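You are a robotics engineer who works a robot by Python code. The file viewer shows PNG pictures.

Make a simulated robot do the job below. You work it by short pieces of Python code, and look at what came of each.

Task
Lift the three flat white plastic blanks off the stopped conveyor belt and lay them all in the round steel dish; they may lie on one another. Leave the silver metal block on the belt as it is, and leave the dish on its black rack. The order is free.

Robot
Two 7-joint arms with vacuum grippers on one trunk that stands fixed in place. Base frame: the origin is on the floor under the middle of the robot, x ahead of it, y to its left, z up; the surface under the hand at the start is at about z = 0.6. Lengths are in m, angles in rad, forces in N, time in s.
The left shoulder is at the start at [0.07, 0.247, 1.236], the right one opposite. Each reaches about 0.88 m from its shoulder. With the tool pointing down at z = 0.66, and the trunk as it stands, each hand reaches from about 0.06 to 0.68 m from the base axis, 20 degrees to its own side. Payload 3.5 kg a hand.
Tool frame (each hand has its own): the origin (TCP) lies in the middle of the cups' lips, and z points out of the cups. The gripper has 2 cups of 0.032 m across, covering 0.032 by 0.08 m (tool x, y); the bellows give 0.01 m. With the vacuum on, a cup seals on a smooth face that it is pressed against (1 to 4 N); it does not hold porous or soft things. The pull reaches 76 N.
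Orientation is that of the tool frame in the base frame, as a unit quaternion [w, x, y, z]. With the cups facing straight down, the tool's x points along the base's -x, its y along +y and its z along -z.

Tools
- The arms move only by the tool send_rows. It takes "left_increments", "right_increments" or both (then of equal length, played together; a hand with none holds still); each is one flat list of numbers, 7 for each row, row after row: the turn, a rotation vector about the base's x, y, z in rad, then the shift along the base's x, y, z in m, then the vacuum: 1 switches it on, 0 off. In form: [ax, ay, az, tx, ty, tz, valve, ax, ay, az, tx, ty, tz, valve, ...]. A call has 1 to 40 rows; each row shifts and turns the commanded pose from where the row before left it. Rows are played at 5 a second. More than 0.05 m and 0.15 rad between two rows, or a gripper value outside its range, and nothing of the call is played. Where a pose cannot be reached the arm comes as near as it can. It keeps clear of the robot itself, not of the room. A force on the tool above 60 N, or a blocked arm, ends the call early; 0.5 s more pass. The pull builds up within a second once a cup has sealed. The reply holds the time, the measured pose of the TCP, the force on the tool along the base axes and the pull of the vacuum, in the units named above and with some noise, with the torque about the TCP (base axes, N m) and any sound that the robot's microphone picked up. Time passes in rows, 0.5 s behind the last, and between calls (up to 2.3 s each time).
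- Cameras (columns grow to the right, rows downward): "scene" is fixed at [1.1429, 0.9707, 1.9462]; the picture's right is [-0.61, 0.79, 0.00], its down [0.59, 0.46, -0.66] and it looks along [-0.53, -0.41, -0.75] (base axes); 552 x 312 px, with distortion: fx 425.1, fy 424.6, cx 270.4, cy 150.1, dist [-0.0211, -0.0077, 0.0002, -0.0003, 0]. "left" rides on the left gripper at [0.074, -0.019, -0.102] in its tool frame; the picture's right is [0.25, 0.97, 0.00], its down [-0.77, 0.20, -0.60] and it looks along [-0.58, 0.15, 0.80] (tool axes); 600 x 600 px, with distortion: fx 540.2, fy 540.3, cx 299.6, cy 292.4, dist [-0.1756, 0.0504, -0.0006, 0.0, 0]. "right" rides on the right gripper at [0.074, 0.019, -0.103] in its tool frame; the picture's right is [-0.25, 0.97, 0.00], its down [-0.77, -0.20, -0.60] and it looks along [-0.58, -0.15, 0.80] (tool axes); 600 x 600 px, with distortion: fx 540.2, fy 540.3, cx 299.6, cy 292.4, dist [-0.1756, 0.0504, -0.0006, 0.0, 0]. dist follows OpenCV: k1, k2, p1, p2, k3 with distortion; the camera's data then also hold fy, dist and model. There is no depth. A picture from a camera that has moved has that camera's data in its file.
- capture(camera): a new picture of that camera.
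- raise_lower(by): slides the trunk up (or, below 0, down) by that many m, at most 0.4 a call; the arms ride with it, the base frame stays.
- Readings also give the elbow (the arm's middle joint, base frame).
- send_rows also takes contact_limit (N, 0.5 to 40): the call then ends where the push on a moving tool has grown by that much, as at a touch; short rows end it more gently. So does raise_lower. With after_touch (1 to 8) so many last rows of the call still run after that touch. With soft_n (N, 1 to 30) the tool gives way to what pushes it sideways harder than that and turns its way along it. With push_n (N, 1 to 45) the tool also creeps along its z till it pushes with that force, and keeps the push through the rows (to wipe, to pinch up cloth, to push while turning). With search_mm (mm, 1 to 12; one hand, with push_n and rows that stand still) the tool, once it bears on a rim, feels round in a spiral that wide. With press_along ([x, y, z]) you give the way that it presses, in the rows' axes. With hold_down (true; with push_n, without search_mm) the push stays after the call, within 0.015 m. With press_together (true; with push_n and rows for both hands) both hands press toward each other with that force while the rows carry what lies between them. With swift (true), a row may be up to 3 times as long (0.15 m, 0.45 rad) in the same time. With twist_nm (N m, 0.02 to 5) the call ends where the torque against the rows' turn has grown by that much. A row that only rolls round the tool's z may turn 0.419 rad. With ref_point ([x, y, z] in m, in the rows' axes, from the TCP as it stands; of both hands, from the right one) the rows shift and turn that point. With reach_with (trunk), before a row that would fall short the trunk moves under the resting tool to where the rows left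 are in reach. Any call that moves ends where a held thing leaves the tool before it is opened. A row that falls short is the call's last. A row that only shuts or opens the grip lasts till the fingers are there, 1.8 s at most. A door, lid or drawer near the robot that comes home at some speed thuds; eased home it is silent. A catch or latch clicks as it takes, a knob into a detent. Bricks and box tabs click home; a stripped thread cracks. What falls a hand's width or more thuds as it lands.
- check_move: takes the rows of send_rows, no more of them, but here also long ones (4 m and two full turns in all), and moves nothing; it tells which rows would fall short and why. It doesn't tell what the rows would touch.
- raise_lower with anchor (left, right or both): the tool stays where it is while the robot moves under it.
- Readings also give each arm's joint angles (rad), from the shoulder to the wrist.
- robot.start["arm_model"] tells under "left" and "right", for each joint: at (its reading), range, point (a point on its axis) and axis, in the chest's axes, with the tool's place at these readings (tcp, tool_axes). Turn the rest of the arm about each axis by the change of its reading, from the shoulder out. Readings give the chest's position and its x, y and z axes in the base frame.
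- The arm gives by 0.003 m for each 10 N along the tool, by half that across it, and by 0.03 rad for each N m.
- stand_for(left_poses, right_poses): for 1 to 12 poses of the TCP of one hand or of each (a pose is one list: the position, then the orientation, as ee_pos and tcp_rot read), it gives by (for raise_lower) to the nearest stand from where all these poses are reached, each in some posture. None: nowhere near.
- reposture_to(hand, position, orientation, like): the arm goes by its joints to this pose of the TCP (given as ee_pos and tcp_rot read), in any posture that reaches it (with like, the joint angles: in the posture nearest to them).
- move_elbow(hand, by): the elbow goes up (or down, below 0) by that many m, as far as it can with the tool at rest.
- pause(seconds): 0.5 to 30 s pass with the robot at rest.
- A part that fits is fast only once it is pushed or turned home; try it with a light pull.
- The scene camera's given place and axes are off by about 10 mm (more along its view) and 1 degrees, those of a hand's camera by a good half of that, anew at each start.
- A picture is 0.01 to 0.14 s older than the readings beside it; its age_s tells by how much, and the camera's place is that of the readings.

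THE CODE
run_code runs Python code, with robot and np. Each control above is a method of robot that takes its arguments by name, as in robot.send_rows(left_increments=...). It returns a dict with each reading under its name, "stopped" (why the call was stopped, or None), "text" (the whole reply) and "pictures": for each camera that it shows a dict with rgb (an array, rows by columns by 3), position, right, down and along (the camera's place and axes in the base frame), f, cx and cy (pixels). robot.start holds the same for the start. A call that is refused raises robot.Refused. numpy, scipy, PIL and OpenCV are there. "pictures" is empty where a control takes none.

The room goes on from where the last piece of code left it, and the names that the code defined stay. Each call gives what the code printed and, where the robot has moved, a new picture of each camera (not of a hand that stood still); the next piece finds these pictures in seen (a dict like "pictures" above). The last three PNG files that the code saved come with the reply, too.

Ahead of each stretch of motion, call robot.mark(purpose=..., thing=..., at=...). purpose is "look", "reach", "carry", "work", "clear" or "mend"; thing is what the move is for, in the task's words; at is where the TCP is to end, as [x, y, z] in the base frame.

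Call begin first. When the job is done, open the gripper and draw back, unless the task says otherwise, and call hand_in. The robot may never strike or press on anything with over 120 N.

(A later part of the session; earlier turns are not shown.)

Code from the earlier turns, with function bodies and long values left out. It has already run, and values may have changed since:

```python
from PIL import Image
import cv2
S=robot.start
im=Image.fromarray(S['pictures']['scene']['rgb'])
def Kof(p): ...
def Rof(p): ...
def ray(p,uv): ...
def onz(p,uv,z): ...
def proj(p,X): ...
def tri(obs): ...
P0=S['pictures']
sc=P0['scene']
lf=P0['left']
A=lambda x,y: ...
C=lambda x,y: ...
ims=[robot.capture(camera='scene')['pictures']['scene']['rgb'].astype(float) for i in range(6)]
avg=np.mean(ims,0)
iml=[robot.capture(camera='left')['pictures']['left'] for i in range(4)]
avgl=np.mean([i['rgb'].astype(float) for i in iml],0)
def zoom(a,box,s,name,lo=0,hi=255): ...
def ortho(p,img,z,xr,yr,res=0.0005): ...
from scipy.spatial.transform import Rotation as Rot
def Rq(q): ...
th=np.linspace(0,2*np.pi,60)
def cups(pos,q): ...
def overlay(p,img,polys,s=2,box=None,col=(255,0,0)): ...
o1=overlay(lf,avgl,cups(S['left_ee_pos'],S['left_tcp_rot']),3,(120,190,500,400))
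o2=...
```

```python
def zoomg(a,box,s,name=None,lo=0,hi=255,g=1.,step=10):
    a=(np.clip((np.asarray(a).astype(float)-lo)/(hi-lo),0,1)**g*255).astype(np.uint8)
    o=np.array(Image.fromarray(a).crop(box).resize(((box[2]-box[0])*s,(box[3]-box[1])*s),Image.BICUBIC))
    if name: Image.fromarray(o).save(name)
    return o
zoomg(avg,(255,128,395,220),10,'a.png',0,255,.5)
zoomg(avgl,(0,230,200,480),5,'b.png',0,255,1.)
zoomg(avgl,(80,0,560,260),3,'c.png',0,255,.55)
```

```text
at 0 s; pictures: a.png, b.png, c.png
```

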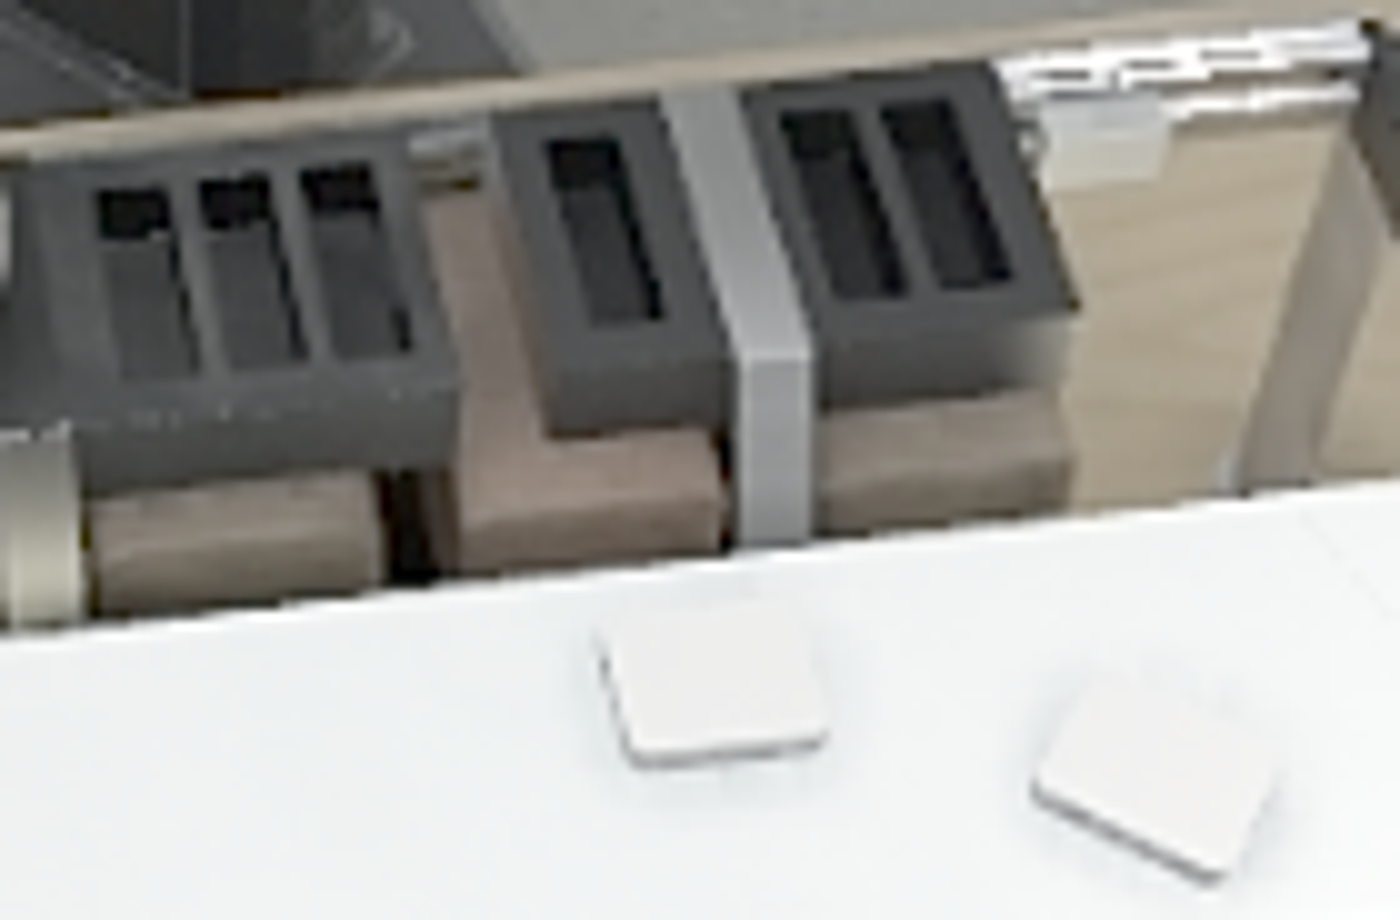

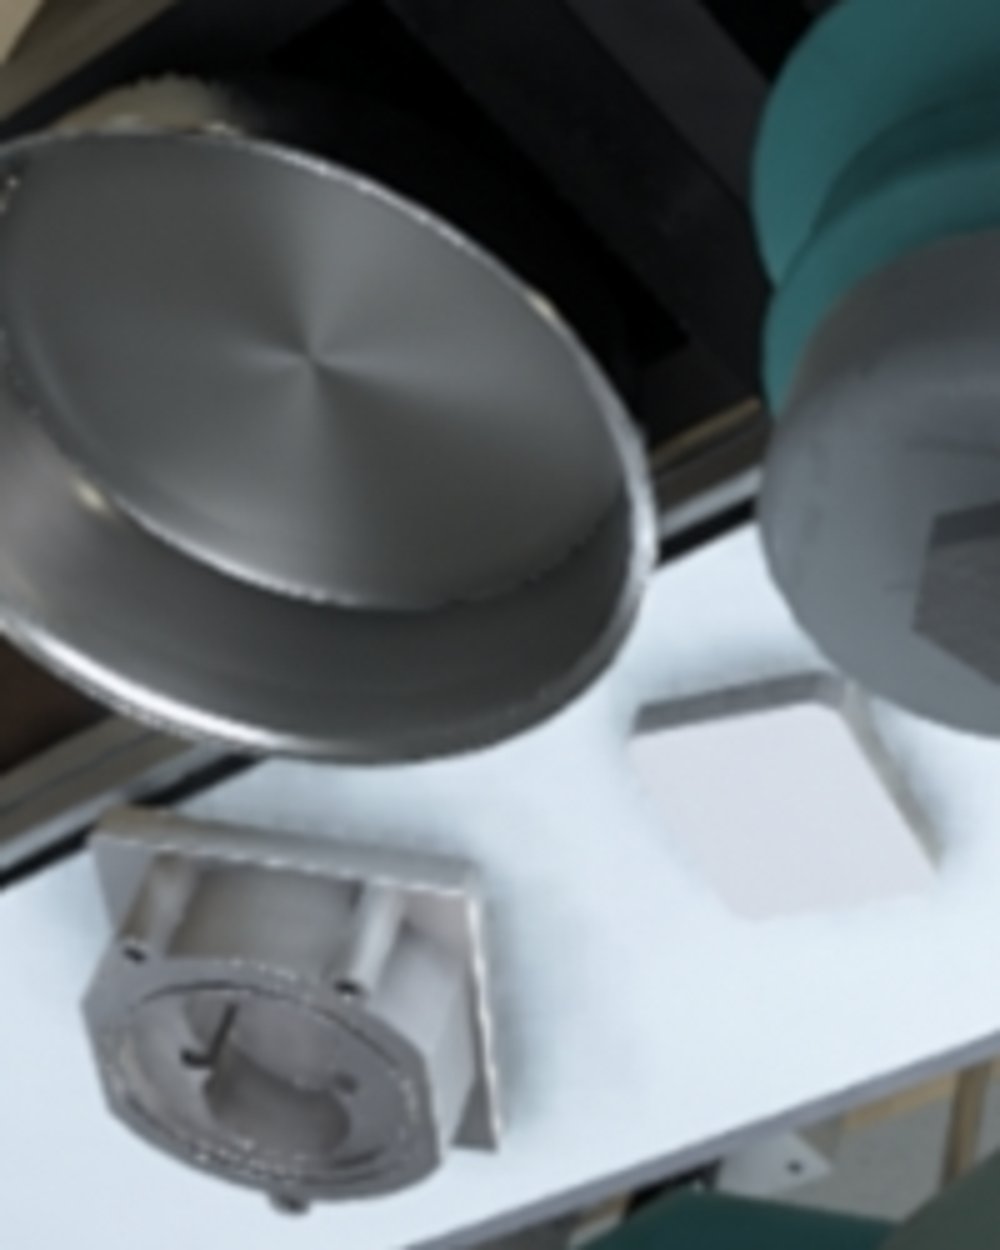

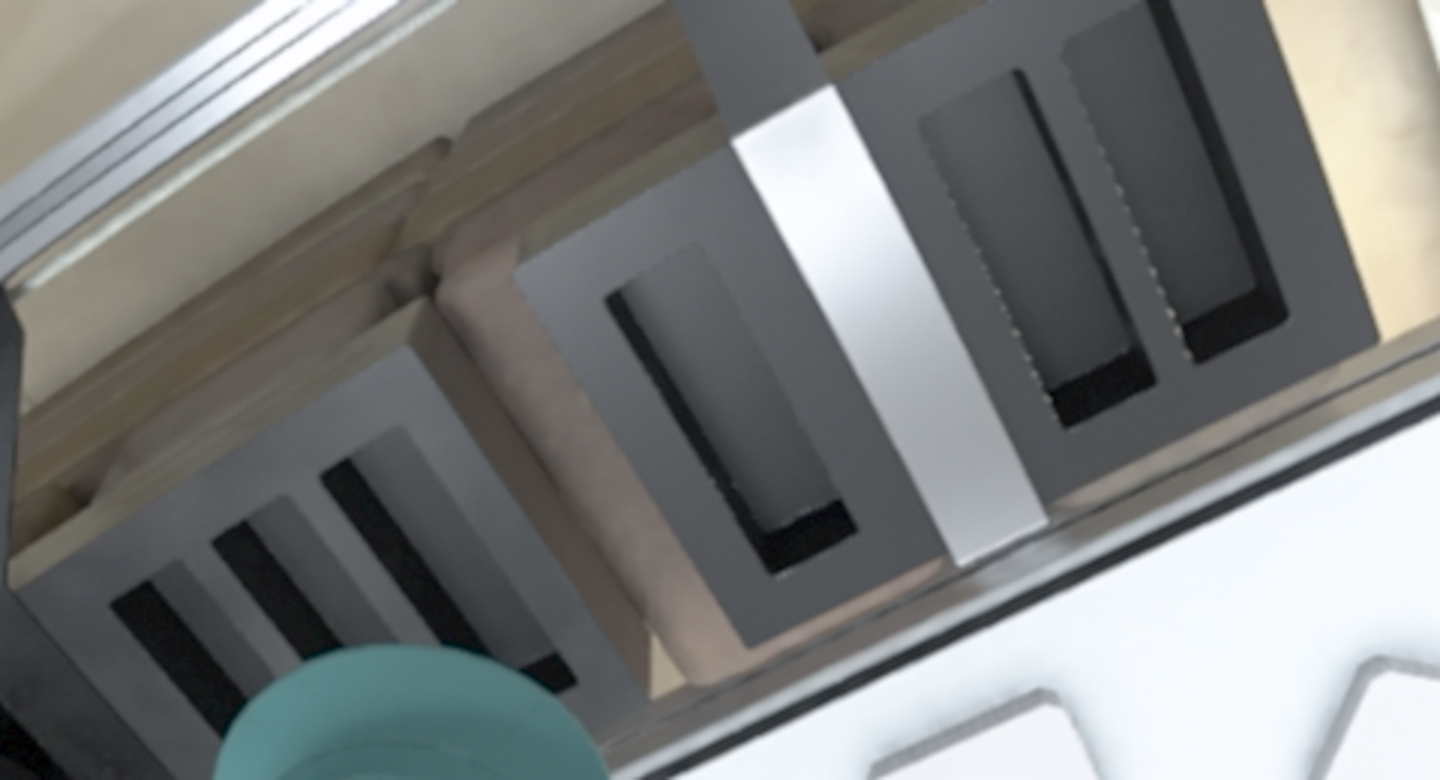

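```python
from scipy.optimize import least_squares
def Z(x0,y0,s): return lambda x,y:(x0+(x+.5)/s-.5,y0+(y+.5)/s-.5)
sa=Z(255,128,10);lc=Z(80,0,3);lb=Z(0,230,5);sb=Z(195,125,10);s14=Z(300,175,14);l6=Z(350,200,6);lo=Z(120,190,3)
so=lambda x,y:Z(135,10,5)(x,y-630)
views={'s':dict(p=sc,kind='s'),'l0':dict(p=lf,kind='l',pos=np.array(S['left_ee_pos']),R=Rq(S['left_tcp_rot']))}
print([ (i['position']) for i in iml])
print('cam in tool',views['l0']['R'].T@(lf['position']-views['l0']['pos']), views['l0']['R'].T@Rof(lf))
pts={ # name:(zgroup,{view:uv})
'r1':('rk',{'s':sa(1082,309),'l0':lc(1380,342)}),
'r2':('rk',{'s':sa(1014,283),'l0':lc(1290,319)}),
'r3':('rk',{'s':sa(941,290),'l0':lc(1197,365)}),
'r4':('rk',{'s':sa(910,296),'l0':lc(1158,384)}),
'r5':('rk',{'s':sa(836,301),'l0':lc(1065,431)}),
'r6':('rk',{'s':sa(665,320),'l0':lc(860,533)}),
'r7':('rk',{'s':sa(591,328),'l0':lc(773,578)}),
'r8':('rk',{'s':sa(544,141),'l0':lc(603,298)}),
'r9':('rk',{'s':sa(616,135),'l0':lc(697,241)}),
'r10':('rk',{'s':sa(778,114),'l0':lc(918,120)}),
'r11':('rk',{'s':sa(850,107),'l0':lc(1021,66)}),
'st1':('st',{'s':sa(809,353),'l0':lc(1048,522)}),
'st2':('st',{'s':sa(738,358),'l0':lc(958,567)}),
'q1':('rq',{'s':sa(299,168),'l0':lc(319,477)}),
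'q2':('rq',{'s':sa(372,162),'l0':lc(402,424)}),
'q3':('rq',{'s':sa(197,179),'l0':lc(211,542)}),
'q4':('rq',{'s':sa(96,189),'l0':lc(109,604)}),
'q5':('rq',{'s':sa(413,352),'l0':lc(578,683)}),
'dish':('d',{'s':sb(397,336),'l0':lb(312,361)}),
'm1':('m',{'s':A(241,427),'l0':lb(135,951)}),
'm2':('m',{'s':A(307,464),'l0':lb(348,988)}),
}
# blank top-edge points
edges={
'A':{'s':[sb(240,850),sb(227,900),sb(252,800),sb(300,768),sb(380,776),sb(414,830),sb(394,920),sb(260,944),sb(340,952)],
     'l0':[lb(680,728),lb(780,707),lb(860,750),lb(915,845),lb(880,905),lb(790,917),lb(700,868),lb(650,785)]},
'B':{'s':[s14(310,392),s14(480,372),s14(520,320),s14(497,230),s14(430,186),s14(280,202),s14(228,270),s14(250,350)],
     'l0':[l6(170,345),l6(300,285),l6(440,221),l6(530,260),l6(580,360)]},
'C':{'s':[s14(860,453),s14(1030,547),s14(1105,530),s14(1145,445),s14(1110,370),s14(980,298),s14(880,320),s14(840,395)],
     'l0':[l6(1200,148),l6(1420,188),l6(1100,205),l6(1030,355),l6(1080,440),l6(1280,472),l6(1380,420),l6(1460,285)]},
}
cupL={-1:[lo(92,220),lo(110,160),lo(170,103),lo(230,80),lo(290,75),lo(360,91),lo(430,131),lo(480,190),lo(498,260)],
       1:[lo(685,313),lo(730,263),lo(800,224),lo(870,214),lo(940,224),lo(1000,258),lo(1035,310),lo(1042,350)]}
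cupS=[(np.array(S['right_ee_pos'])+[0,-.024,0],so(170.5,816)),(np.array(S['right_ee_pos'])+[0,.024,0],so(224,844)),
      (np.array(S['left_ee_pos'])+[0,-.024,0],so(903,953)),(np.array(S['left_ee_pos'])+[0,.024,0],so(978,986))]
rim={'s':[sb(178,290),sb(215,190),sb(300,125),sb(400,106),sb(520,140),sb(590,205),sb(610,270),sb(570,372),sb(470,432),sb(380,450),sb(245,408)],
     'l0':[lb(40,135),lb(160,122),lb(300,148),lb(440,212),lb(550,298),lb(630,420),lb(660,530),lb(625,640),lb(520,735),lb(380,766),lb(240,750),lb(100,705),lb(10,645)]}
def corr(p,c):
    q=dict(p);R=Rof(p);R2=R@Rot.from_rotvec(c[:3]).as_matrix()
    q['position']=np.array(p['position'])+R@c[3:6];q['right'],q['down'],q['along']=R2.T;return q
def sdbox(P,c,a,L,W,r=.005):
    d=P[:2]-c;u=np.array([d@[np.cos(a),np.sin(a)],d@[-np.sin(a),np.cos(a)]]);q=np.abs(u)-[L/2-r,W/2-r]
    return np.linalg.norm(np.maximum(q,0))+min(q.max(),0)-r
extra=[]
def solve():
    names=list(pts);gs=sorted({v[0] for v in pts.values()})
    x0={'cs':np.zeros(6),'cl':np.zeros(6),'zb':np.array([.938]),'LW':np.array([.06,.05]),'A':np.array([.68,.47,.45]),'B':np.array([.48,.66,2.3]),'C':np.array([.43,.77,1.65]),'rim':np.array([1.01,.06]),'tcp0':np.zeros(3)}
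    for n in names:
        X=tri([(views[v]['p'],uv) for v,uv in pts[n][1].items()])[0];x0['p'+n]=X[:2];x0['z'+pts[n][0]]=X[2:]
    for v in views:
        if views[v]['kind']=='l': x0['e'+v]=np.zeros(6)
    ks=list(x0);sz=np.cumsum([0]+[len(x0[k]) for k in ks])
    un=lambda x:{k:x[sz[i]:sz[i+1]] for i,k in enumerate(ks)}
    def cams(d): return {v:corr(w['p'],d['cs'] if w['kind']=='s' else d['cl']+d['e'+v]) for v,w in views.items()}
    def res(x):
        d=un(x);cm=cams(d);r=[]
        r+=list(d['cs']/[.012,.012,.012,.008,.008,.015]);r+=list(d['cl']/[.008,.008,.008,.004,.004,.006])
        for v in views:
            if views[v]['kind']=='l': r+=list(d['e'+v]/[.001,.001,.001,.0005,.0005,.0005])
        for n in names:
            X=np.r_[d['p'+n],d['z'+pts[n][0]]]
            for v,uv in pts[n][1].items(): r+=list((proj(cm[v],X)[0]-uv)/(.35 if v=='s' else .8))
        for b in edges:
            for v,l in edges[b].items():
                for uv in l: r.append(sdbox(onz(cm[v],uv,d['zb'][0]),d[b][:2],d[b][2],*d['LW'])/(.001 if v=='s' else .0007))
        r+=list(d['tcp0']/.0007);t=views['l0']['pos']+d['tcp0']
        for s,l in cupL.items():
            for uv in l: r.append((np.linalg.norm(onz(cm['l0'],uv,t[2])[:2]-t[:2]-[0,s*.024])-.016)/.0003)
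        for X,uv in cupS: r+=list((proj(cm['s'],X)[0]-uv)/.6)
        for v,l in rim.items():
            for uv in l: r.append((np.linalg.norm(onz(cm[v],uv,d['rim'][0])[:2]-d['pdish'])-d['rim'][1])/.0012)
        for f in extra: r+=list(f(d,cm))
        return np.array(r)
    o=least_squares(res,np.concatenate([x0[k] for k in ks]),loss='soft_l1',x_scale=.01)
    d=un(o.x);sd=un(np.sqrt(np.diag(np.linalg.inv(o.jac.T@o.jac))))
    print('rms',np.sqrt(np.mean(o.fun**2)),np.abs(o.fun).max())
    for k in ks:
        if k[0]!='p' or k=='pdish':print(k,d[k],'+-',sd[k])
    return d,cams(d)
D,CM=solve()
```

```text
[array([0.2699, 0.5147, 1.2864]), array([0.2699, 0.5147, 1.2864]), array([0.2699, 0.5147, 1.2864]), array([0.2699, 0.5147, 1.2864])]
cam in tool [ 0.0751 -0.0192 -0.1043] [[ 0.254  -0.7711 -0.5838]
 [ 0.9672  0.2021  0.1539]
 [-0.0007 -0.6038  0.7972]]
rms 0.5899010408072366 2.5194338398293326
cs [-0.0128  0.0007  0.0111 -0.0034  0.0202 -0.0006] +- [0.0059 0.0042 0.0029 0.0056 0.0072 0.0045]
cl [ 0.0086  0.0006 -0.0022 -0.0041 -0.0004 -0.003 ] +- [0.0051 0.0036 0.003  0.001  0.001  0.0009]
zb [0.9069] +- [0.0024]
LW [0.0595 0.0485] +- [0.0005 0.0005]
A [0.7085 0.4716 0.512 ] +- [0.0018 0.0019 0.0177]
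B [0.4934 0.6688 2.3512] +- [0.0015 0.0013 0.0178]
C [0.444  0.7882 1.6396] +- [0.0017 0.0017 0.0188]
rim [0.9782 0.0655] +- [0.0019 0.0004]
tcp0 [-0.     -0.0001  0.0002] +- [0.0007 0.0007 0.0007]
zrk [0.938] +- [0.0022]
zst [0.9391] +- [0.0023]
zrq [0.9384] +- [0.0021]
pdish [0.5724 0.3881] +- [0.0013 0.0016]
zd [0.9491] +- [0.0021]
zm [0.9325] +- [0.0024]
el0 [ 0.0001  0.     -0.     -0.     -0.     -0.    ] +- [0.001  0.001  0.001  0.0005 0.0005 0.0005]
at 0 s; pictures: none, as the robot has not moved
```

```python
r=robot.capture(camera='left');print(r.keys(),r['text'])
R0=Rq([0,0,1,0])
def Ryaw(a): return Rot.from_rotvec([0,0,a-np.pi/2]).as_matrix()@R0   # a = heading of tool y
def q_of(R):
    q=Rot.from_matrix(R).as_quat();return [q[3],q[0],q[1],q[2]]
def u(a): return np.array([np.cos(a),np.sin(a)])
yaw=np.radians(45)
for b in 'ABC':
    p=np.r_[D[b][:2]-.024*u(yaw),.90]
    print(b,p,robot.stand_for(left_poses=[list(p)+q_of(Ryaw(yaw))])['text'])
    print(robot.check_move(left_increments=[0,0,yaw-np.pi/2]+list(p+[0,0,.11]-S['left_ee_pos'])+[0]+[0,0,0,0,0,-.11,0])['text'])
zoomg(avg,(290,0,370,95),10,'a.png',0,200,.8)
zoomg(avg,(140,0,220,70),10,'b.png',0,200,.8)
```

```text
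dict_keys(['stopped', 'text', 'taken', 'pictures']) taken
A [0.6915 0.4546 0.9   ] by: -0.1
every row is in reach
B [0.4765 0.6518 0.9   ] by: -0.1
every row is in reach
C [0.4271 0.7712 0.9   ] by: -0.1
every row is in reach
at 0 s; pictures: scene, a.png, b.png
```

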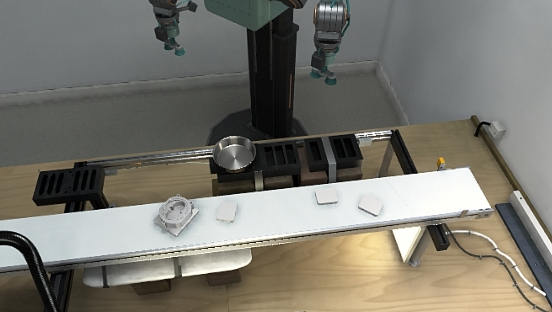

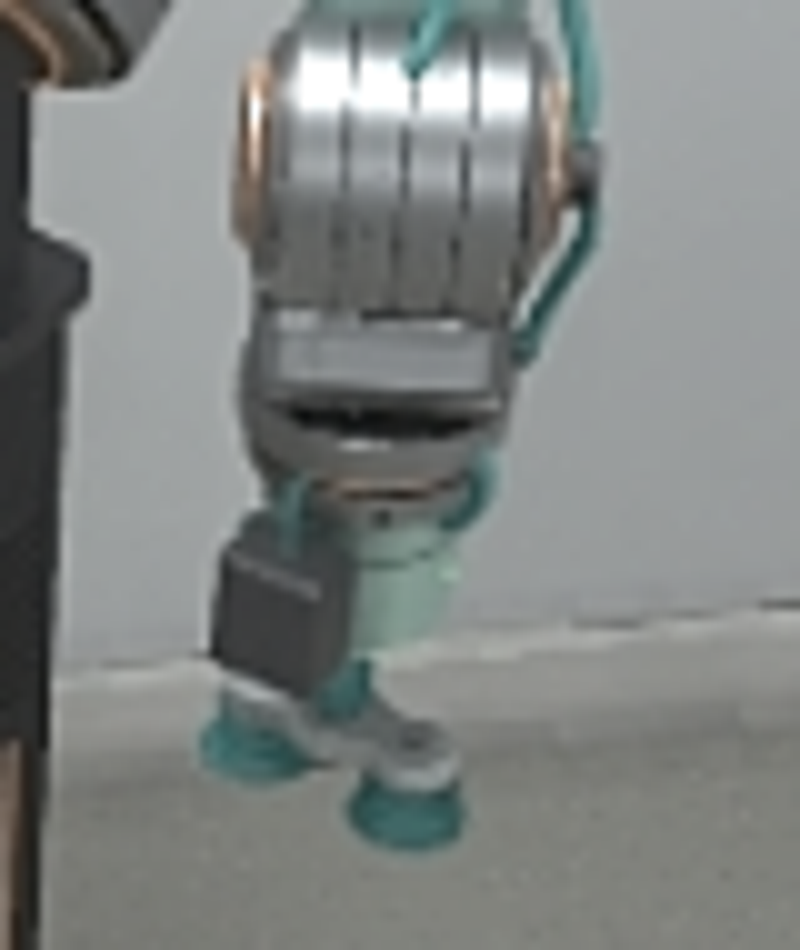

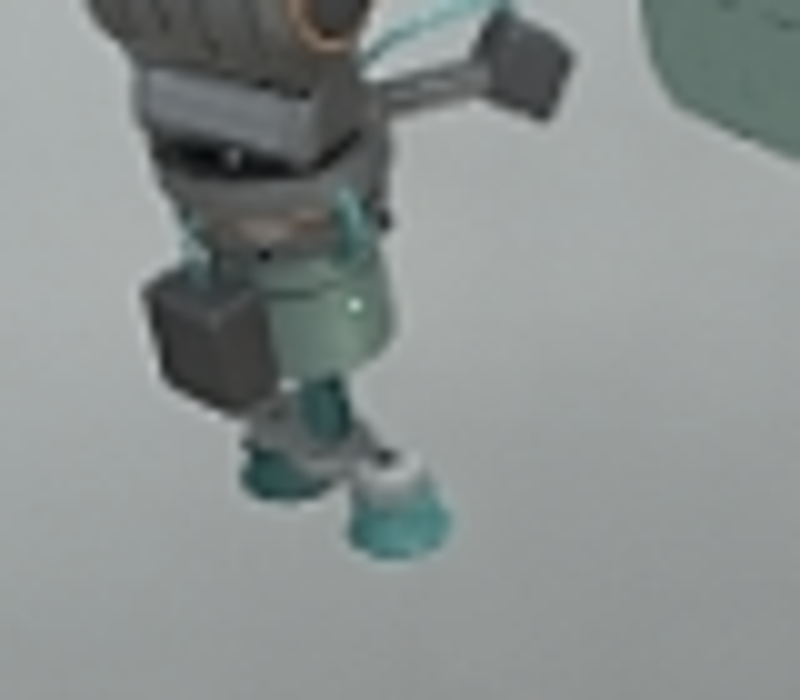

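```python
def yaw_of(q):
    R=Rq(q);return np.arctan2(R[1,1],R[0,1])
def path_rows(P,dyaw=0.,valve=0,vmax=.035,ramp=2.5):
    # P: polyline of points; eased speed along it
    P=np.array(P,float);s=np.r_[0,np.cumsum(np.linalg.norm(np.diff(P,axis=0),axis=1))];L=s[-1]
    n=2
    while True:
        k=np.arange(n)+.5;w=np.minimum(1,np.minimum(k,n-k)/ramp+.1);w/=w.sum()
        if w.max()*L<=vmax and w.max()*abs(dyaw)<=.13:break
        n+=1
    f=np.r_[0,np.cumsum(w)];Q=np.stack([np.interp(f*L,s,P[:,i]) for i in range(3)],1)
    rows=[]
    for i in range(n): rows+=[0,0,float(dyaw*w[i])]+[float(v) for v in Q[i+1]-Q[i]]+[valve]
    return rows
def bez(*C,n=60):
    from math import comb
    C=np.array(C,float);t=np.linspace(0,1,n)[:,None];m=len(C)-1
    return sum(comb(m,i)*t**i*(1-t)**(m-i)*C[i] for i in range(m+1))
tgt=np.r_[D['B'][:2]-.024*u(yaw),1.0]
robot.mark(purpose='reach',thing='white plastic blank',at=[float(tgt[0]),float(tgt[1]),.907])
r=robot.raise_lower(by=-.1);print(r['text'])
p1=robot.capture(camera='left')['pictures']['left'];r1=r
Image.fromarray(p1['rgb']).resize((1200,1200),Image.BICUBIC).save('a.png')
p=np.array(r['left_ee_pos'])
r=robot.send_rows(left_increments=path_rows(bez(p,np.r_[tgt[:2],1.05],tgt),yaw-np.pi/2,0));print(r['text']);r2=r
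p2=robot.capture(camera='left')['pictures']['left'];s2=robot.capture(camera='scene')['pictures']['scene']
Image.fromarray(p2['rgb']).resize((1200,1200),Image.BICUBIC).save('b.png')
```

```text
clock: 1.7
left_ee_pos: [0.3436, 0.5337, 1.0842]
left_tcp_rot: [0.0, 0.0, 1.0, 0.0]
left_force: [-0.1, 0.5, 0.2]
left_ft_torque: [0.01, -0.03, 0.01]
left_pull: 0.1
left_joint angles: [2.555, -0.021, -1.271, 1.988, -0.848, -0.777, -0.541]
left_elbow: [0.2776, 0.2669, 1.4301]
right_ee_pos: [0.4559, 0.0558, 1.0334]
right_tcp_rot: [0.0, 0.0, 1.0, 0.001]
right_force: [-0.3, -0.4, 0.7]
right_ft_torque: [0.02, -0.02, 0.0]
right_pull: 0.1
right_joint angles: [2.344, -0.089, 1.108, 1.656, 0.955, -0.723, 0.222]
right_elbow: [0.3344, -0.1857, 1.376]
trunk travel left (down, up): [-0.632, 0.208]
chest position: [-0.0004, -0.0009, 1.136]
chest axes: [[1.0, 0.0, 0.0004], [0.0, 1.0, 0.0001], [-0.0004, -0.0001, 1.0]]
clock: 4.0
left_ee_pos: [0.4755, 0.6533, 1.0007]
left_tcp_rot: [0.0, 0.382, 0.924, 0.001]
left_force: [-0.4, 0.1, 0.3]
left_ft_torque: [0.01, 0.04, -0.03]
left_pull: 0.1
left_joint angles: [2.241, 0.412, -1.044, 1.237, -0.956, -0.827, -0.96]
left_elbow: [0.3283, 0.4126, 1.3198]
right_ee_pos: [0.4558, 0.0554, 1.0334]
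right_tcp_rot: [0.0, 0.0, 1.0, 0.001]
right_force: [-0.6, -0.5, -0.1]
right_ft_torque: [-0.01, -0.01, -0.03]
right_pull: 0.0
right_joint angles: [2.342, -0.091, 1.107, 1.655, 0.955, -0.723, 0.222]
right_elbow: [0.3325, -0.1879, 1.3737]
left joints allow a turn about the tool's z of: [2.269, -5.411]
trunk travel left (down, up): [-0.632, 0.208]
chest position: [0.0001, -0.0007, 1.136]
chest axes: [[1.0, 0.0, -0.0001], [0.0, 1.0, -0.0001], [0.0001, 0.0001, 1.0]]
at 4 s; pictures: scene, right, left, a.png, b.png
```

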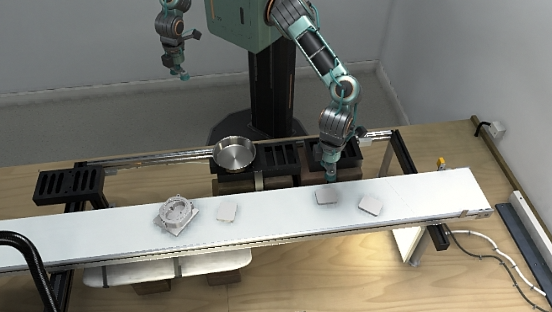

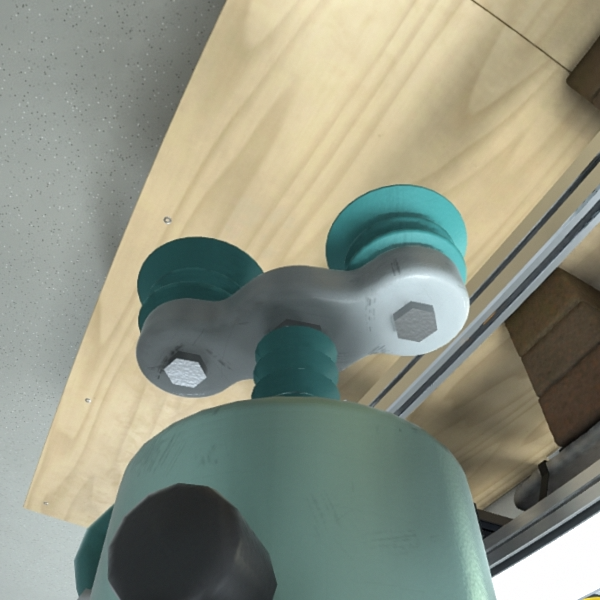

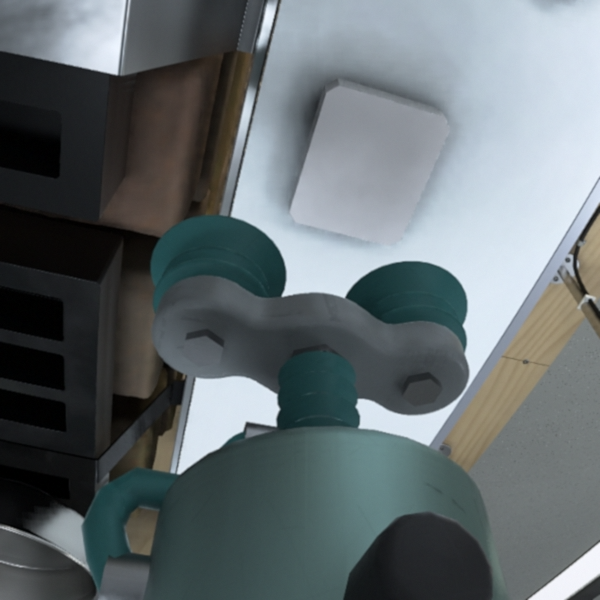

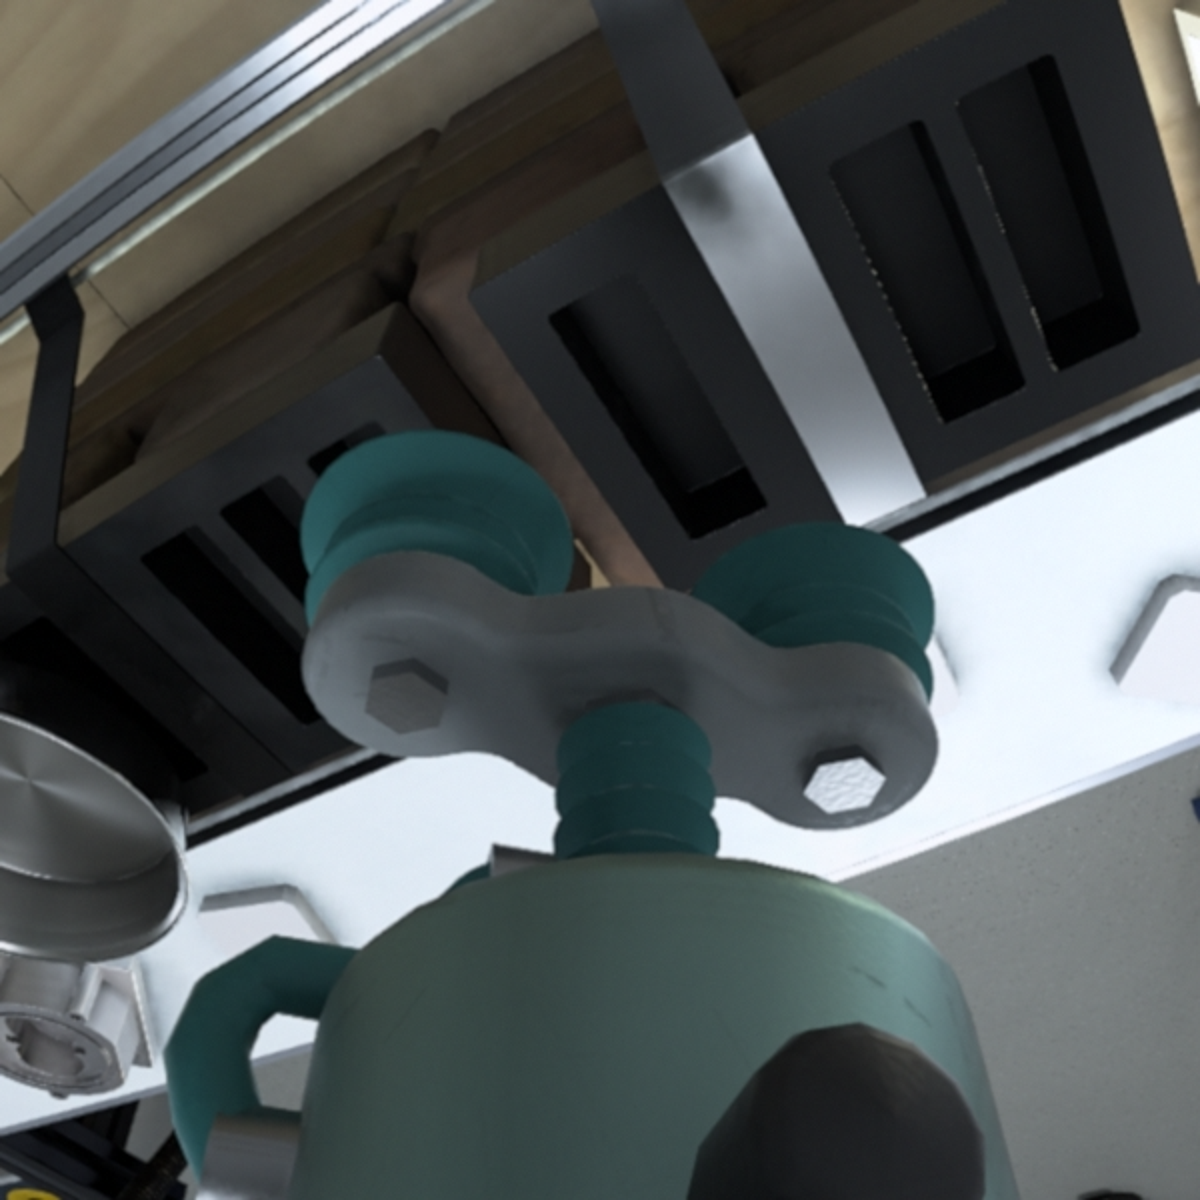

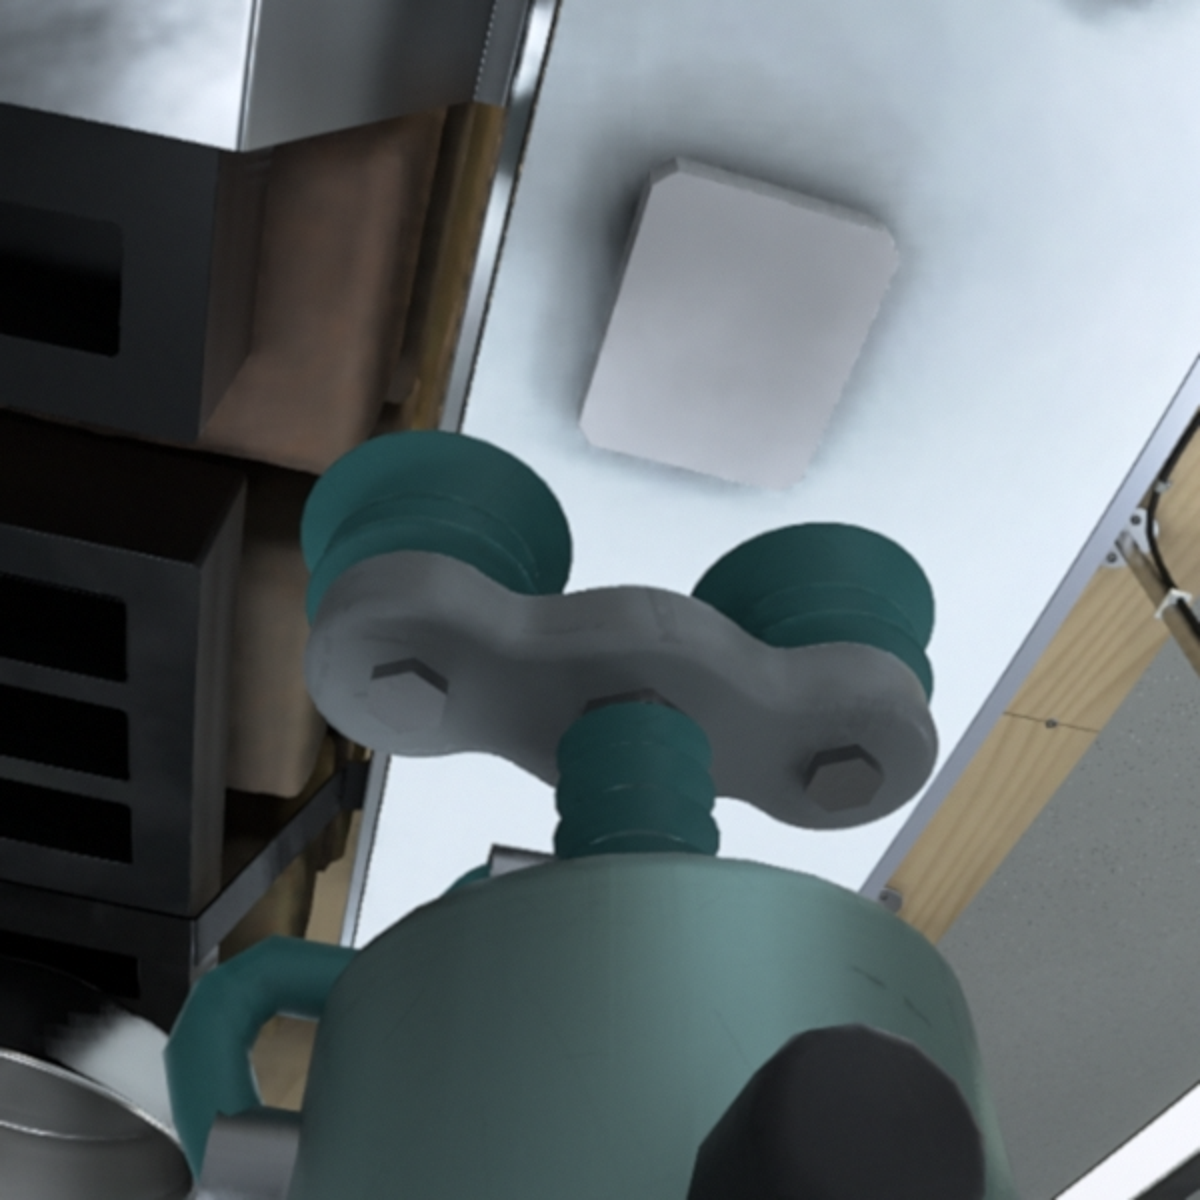

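```python
for rr,pp in((r1,p1),(r2,p2),(r2,seen['left'])):
    print(Rq(rr['left_tcp_rot']).T@(pp['position']-rr['left_ee_pos']),pp['position'])
CT=np.array([.0741,-.0192,-.1023]);RCT=views['l0']['R'].T@Rof(lf)
def tcp_of(p):
    R=Rof(p)@RCT.T;return p['position']-R@CT,R
print(tcp_of(lf)[0],tcp_of(p1)[0],tcp_of(p2)[0],tgt)
views['l0']['pos']=tcp_of(lf)[0]
cupS[2]=(tcp_of(lf)[0]+[0,-.024,0],Z(290,0,10)(257,747));cupS[3]=(tcp_of(lf)[0]+[0,.024,0],Z(290,0,10)(407,814))
views['l1']=dict(p=p1,kind='l');views['l2']=dict(p=p2,kind='l')
for n,uv in dict(r2=(1141,332),r3=(1058,373),r4=(1027,385),r5=(946,425),r6=(768,505),r7=(692,541),r8=(547,316),r10=(829,163),r11=(923,117),st1=(927,495),q1=(306,461),q3=(219,512),q4=(140,559),dish=(28,781)).items(): pts[n][1]['l1']=C(*uv)
for n,uv in dict(r6=(124,225),r7=(119,357),st2=(240,151),q5=(127,599)).items(): pts[n][1]['l2']=C(*uv)
edges['B']['l2']=[C(*x) for x in[(700,177),(860,229),(890,282),(815,455),(760,487),(615,452),(586,405),(645,205)]]
edges['A']['l1']=[C(*x) for x in[(215,910),(270,902),(310,928)]]
edges['C']['l1']=[C(*x) for x in[(1165,605),(1128,668)]]
rim['l1']=[C(*x) for x in[(10,714),(80,747),(150,806),(187,880),(165,935),(90,961),(20,955)]]
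D,CM=solve()
def rect(b,z,d=None):
    c=b[:2];a=b[2];L,W=D['LW'];return np.array([np.r_[c+i*L/2*u(a)+j*W/2*u(a+np.pi/2),z] for i,j in[(1,1),(1,-1),(-1,-1),(-1,1),(1,1)]])
def circ(c,r,z): return np.stack([c[0]+r*np.cos(th),c[1]+r*np.sin(th),z+0*th],1)
zb=D['zb'][0]
Image.fromarray(overlay(CM['l2'],p2['rgb'],[rect(D['B'],zb),rect(D['B'],zb-.006),circ(D['pdish'],D['rim'][1],D['rim'][0])]+cups(np.r_[tcp_of(p2)[0][:2],zb],r2['left_tcp_rot'])+cups(np.r_[tcp_of(p2)[0][:2],D['zrk']],r2['left_tcp_rot'])[:1])).save('a.png')
Image.fromarray(overlay(CM['l0'],avgl,[rect(D['A'],zb),rect(D['A'],zb-.006),circ(D['pdish'],D['rim'][1],D['rim'][0]),circ(D['pdish'],.056,D['zd'][0])],5,(0,230,200,480))).save('b.png')
```

```text
[ 0.0726 -0.0175 -0.1026] [0.271  0.5162 1.1868]
[ 0.0731 -0.0182 -0.1034] [0.4108 0.6918 1.1041]
[ 0.0731 -0.0182 -0.1034] [0.4108 0.6918 1.1041]
[0.344  0.5339 1.1841] [0.3453 0.5351 1.0846] [0.477  0.653  1.0019] [0.4765 0.6518 1.    ]
rms 0.6038238178119747 2.2228437600972883
cs [-0.0186  0.003   0.0112 -0.0065  0.0117 -0.0039] +- [0.005  0.0046 0.0023 0.0061 0.0064 0.0033]
cl [ 0.0018  0.0021 -0.0012 -0.0043 -0.0015 -0.0056] +- [0.0031 0.0028 0.0025 0.0009 0.0009 0.0008]
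zb [0.9102] +- [0.0017]
LW [0.06  0.049] +- [0.0004 0.0004]
A [0.71   0.4719 0.5147] +- [0.0012 0.0013 0.0166]
B [0.495  0.669  2.3487] +- [0.001  0.0009 0.0128]
C [0.4451 0.7888 1.6452] +- [0.0012 0.0013 0.017 ]
rim [0.9805 0.0655] +- [0.0014 0.0004]
tcp0 [-0.0001 -0.0003  0.0001] +- [0.0007 0.0007 0.0007]
zrk [0.9402] +- [0.0014]
zst [0.9415] +- [0.0016]
zrq [0.9402] +- [0.0014]
pdish [0.5731 0.3883] +- [0.0009 0.0011]
zd [0.9516] +- [0.0015]
zm [0.936] +- [0.0018]
el0 [-0.0002 -0.0004  0.0005  0.      0.0005  0.0004] +- [0.0009 0.001  0.001  0.0004 0.0006 0.0005]
el1 [-0.0001  0.0006 -0.0003  0.     -0.0001 -0.0002] +- [0.0009 0.001  0.0009 0.0004 0.0004 0.0005]
el2 [ 0.0003 -0.0001 -0.0002 -0.0001 -0.0004 -0.0001] +- [0.0011 0.001  0.001  0.0005 0.0006 0.0005]
at 4 s; pictures: a.png, b.png
```

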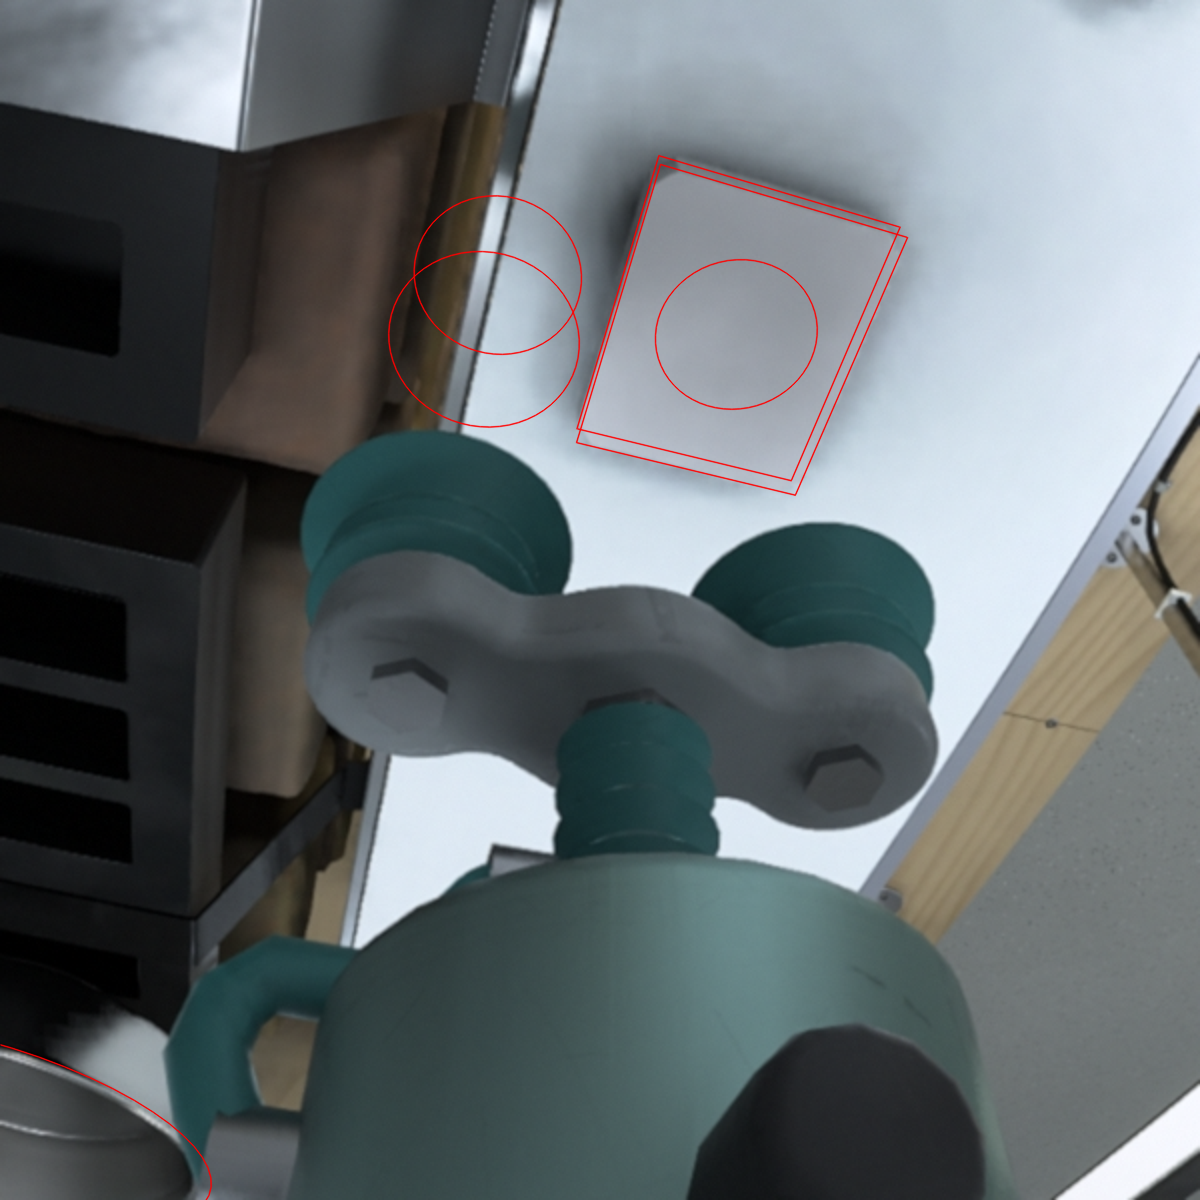

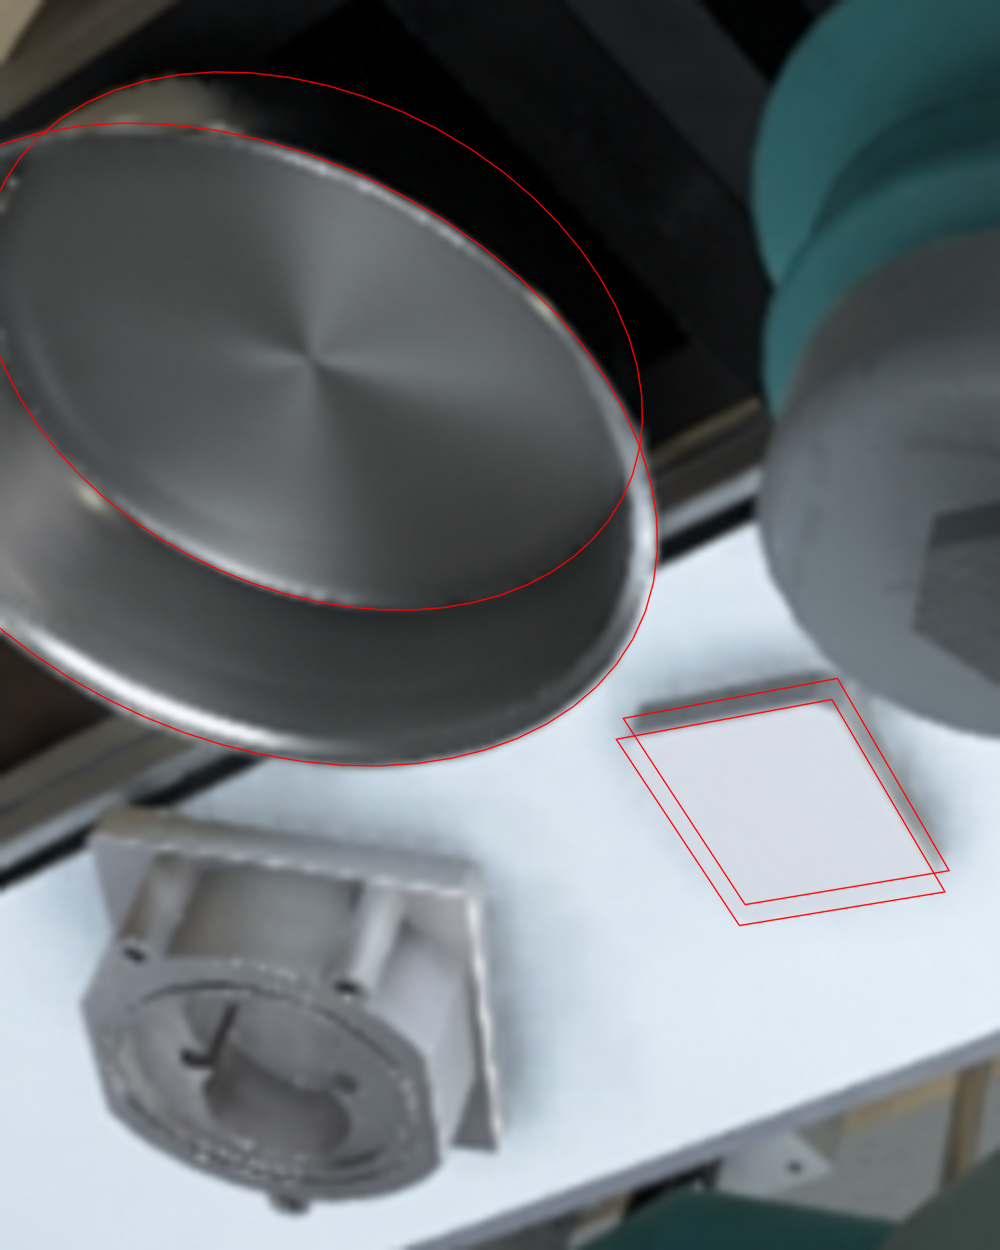

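```python
def show(r):
    print('stopped:',r['stopped']);print('\n'.join(l for l in r['text'].split('\n') if not l.startswith(('right_','chest axes','trunk'))))
cmd=np.array([.477,.6527,1.0005])
OFF=.021
g=np.r_[D['B'][:2]-OFF*u(yaw),zb]
robot.mark(purpose='reach',thing='white plastic blank',at=[float(v) for v in g])
r=robot.send_rows(left_increments=path_rows([cmd,g+[0,0,.009]],0,0,vmax=.025));show(r)
r=robot.send_rows(left_increments=[0,0,0,0,0,-.002,1]*8,contact_limit=3);show(r)
```

```text
stopped: None
clock: 5.6
left_ee_pos: [0.4796, 0.6558, 0.9176]
left_tcp_rot: [0.001, 0.382, 0.924, 0.0]
left_force: [-0.4, 0.8, 0.0]
left_ft_torque: [0.0, 0.04, -0.04]
left_pull: 0.0
left_joint angles: [2.079, 0.443, -0.972, 1.236, -0.897, -0.684, -0.991]
left_elbow: [0.35, 0.4233, 1.2713]
left joints allow a turn about the tool's z of: [2.269, -5.411]
chest position: [-0.0011, -0.0003, 1.1361]
stopped: stopped in row 4 (left hand): the force on the tool changed by as much as was asked; the commanded pose now lies on the row's line, as far along as the tool got
clock: 6.9
left_ee_pos: [0.4806, 0.6551, 0.9145]
left_tcp_rot: [0.005, 0.382, 0.924, 0.011]
left_force: [-0.3, 0.0, 0.3]
left_ft_torque: [0.54, -0.53, -0.02]
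left_pull: 37.7
left_joint angles: [2.072, 0.428, -0.984, 1.264, -0.887, -0.641, -1.005]
left_elbow: [0.3528, 0.4164, 1.2717]
left joints allow a turn about the tool's z of: [2.269, -5.411]
chest position: [-0.0011, -0.0005, 1.1361]
stopped in row 4 (left hand): the force on the tool changed by as much as was asked; the commanded pose now lies on the row's line, as far along as the tool got
at 7 s; pictures: scene, left
```

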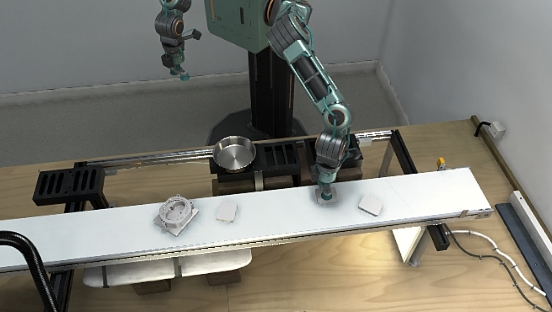

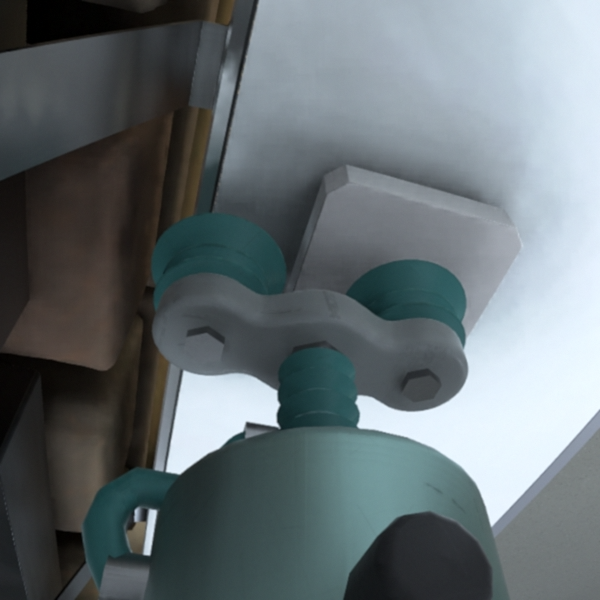

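```python
r3=r
p3=robot.capture(camera='left')['pictures']['left'];c3=corr(p3,D['cl']);s3=robot.capture(camera='scene')['pictures']['scene']
t3,R3=tcp_of(p3);print(t3,R3)
Image.fromarray(overlay(c3,p3['rgb'],[rect(D['B'],zb),rect(D['B'],zb-.008)]+cups(t3,q_of(R3)),3,(100,100,560,440))).save('a.png')
Image.fromarray(overlay(CM['s'],s3['rgb'],[rect(D['B'],zb)]+cups(t3,q_of(R3)),16,(295,160,360,215))).save('b.png')
zoomg(s3['rgb'],(295,160,360,215),16,'c.png')
```

```text
[0.481  0.6557 0.9137] [[-0.7068  0.7071  0.0183]
 [ 0.7073  0.7067  0.016 ]
 [-0.0016  0.0244 -0.9998]]
at 7 s; pictures: a.png, b.png, c.png
```

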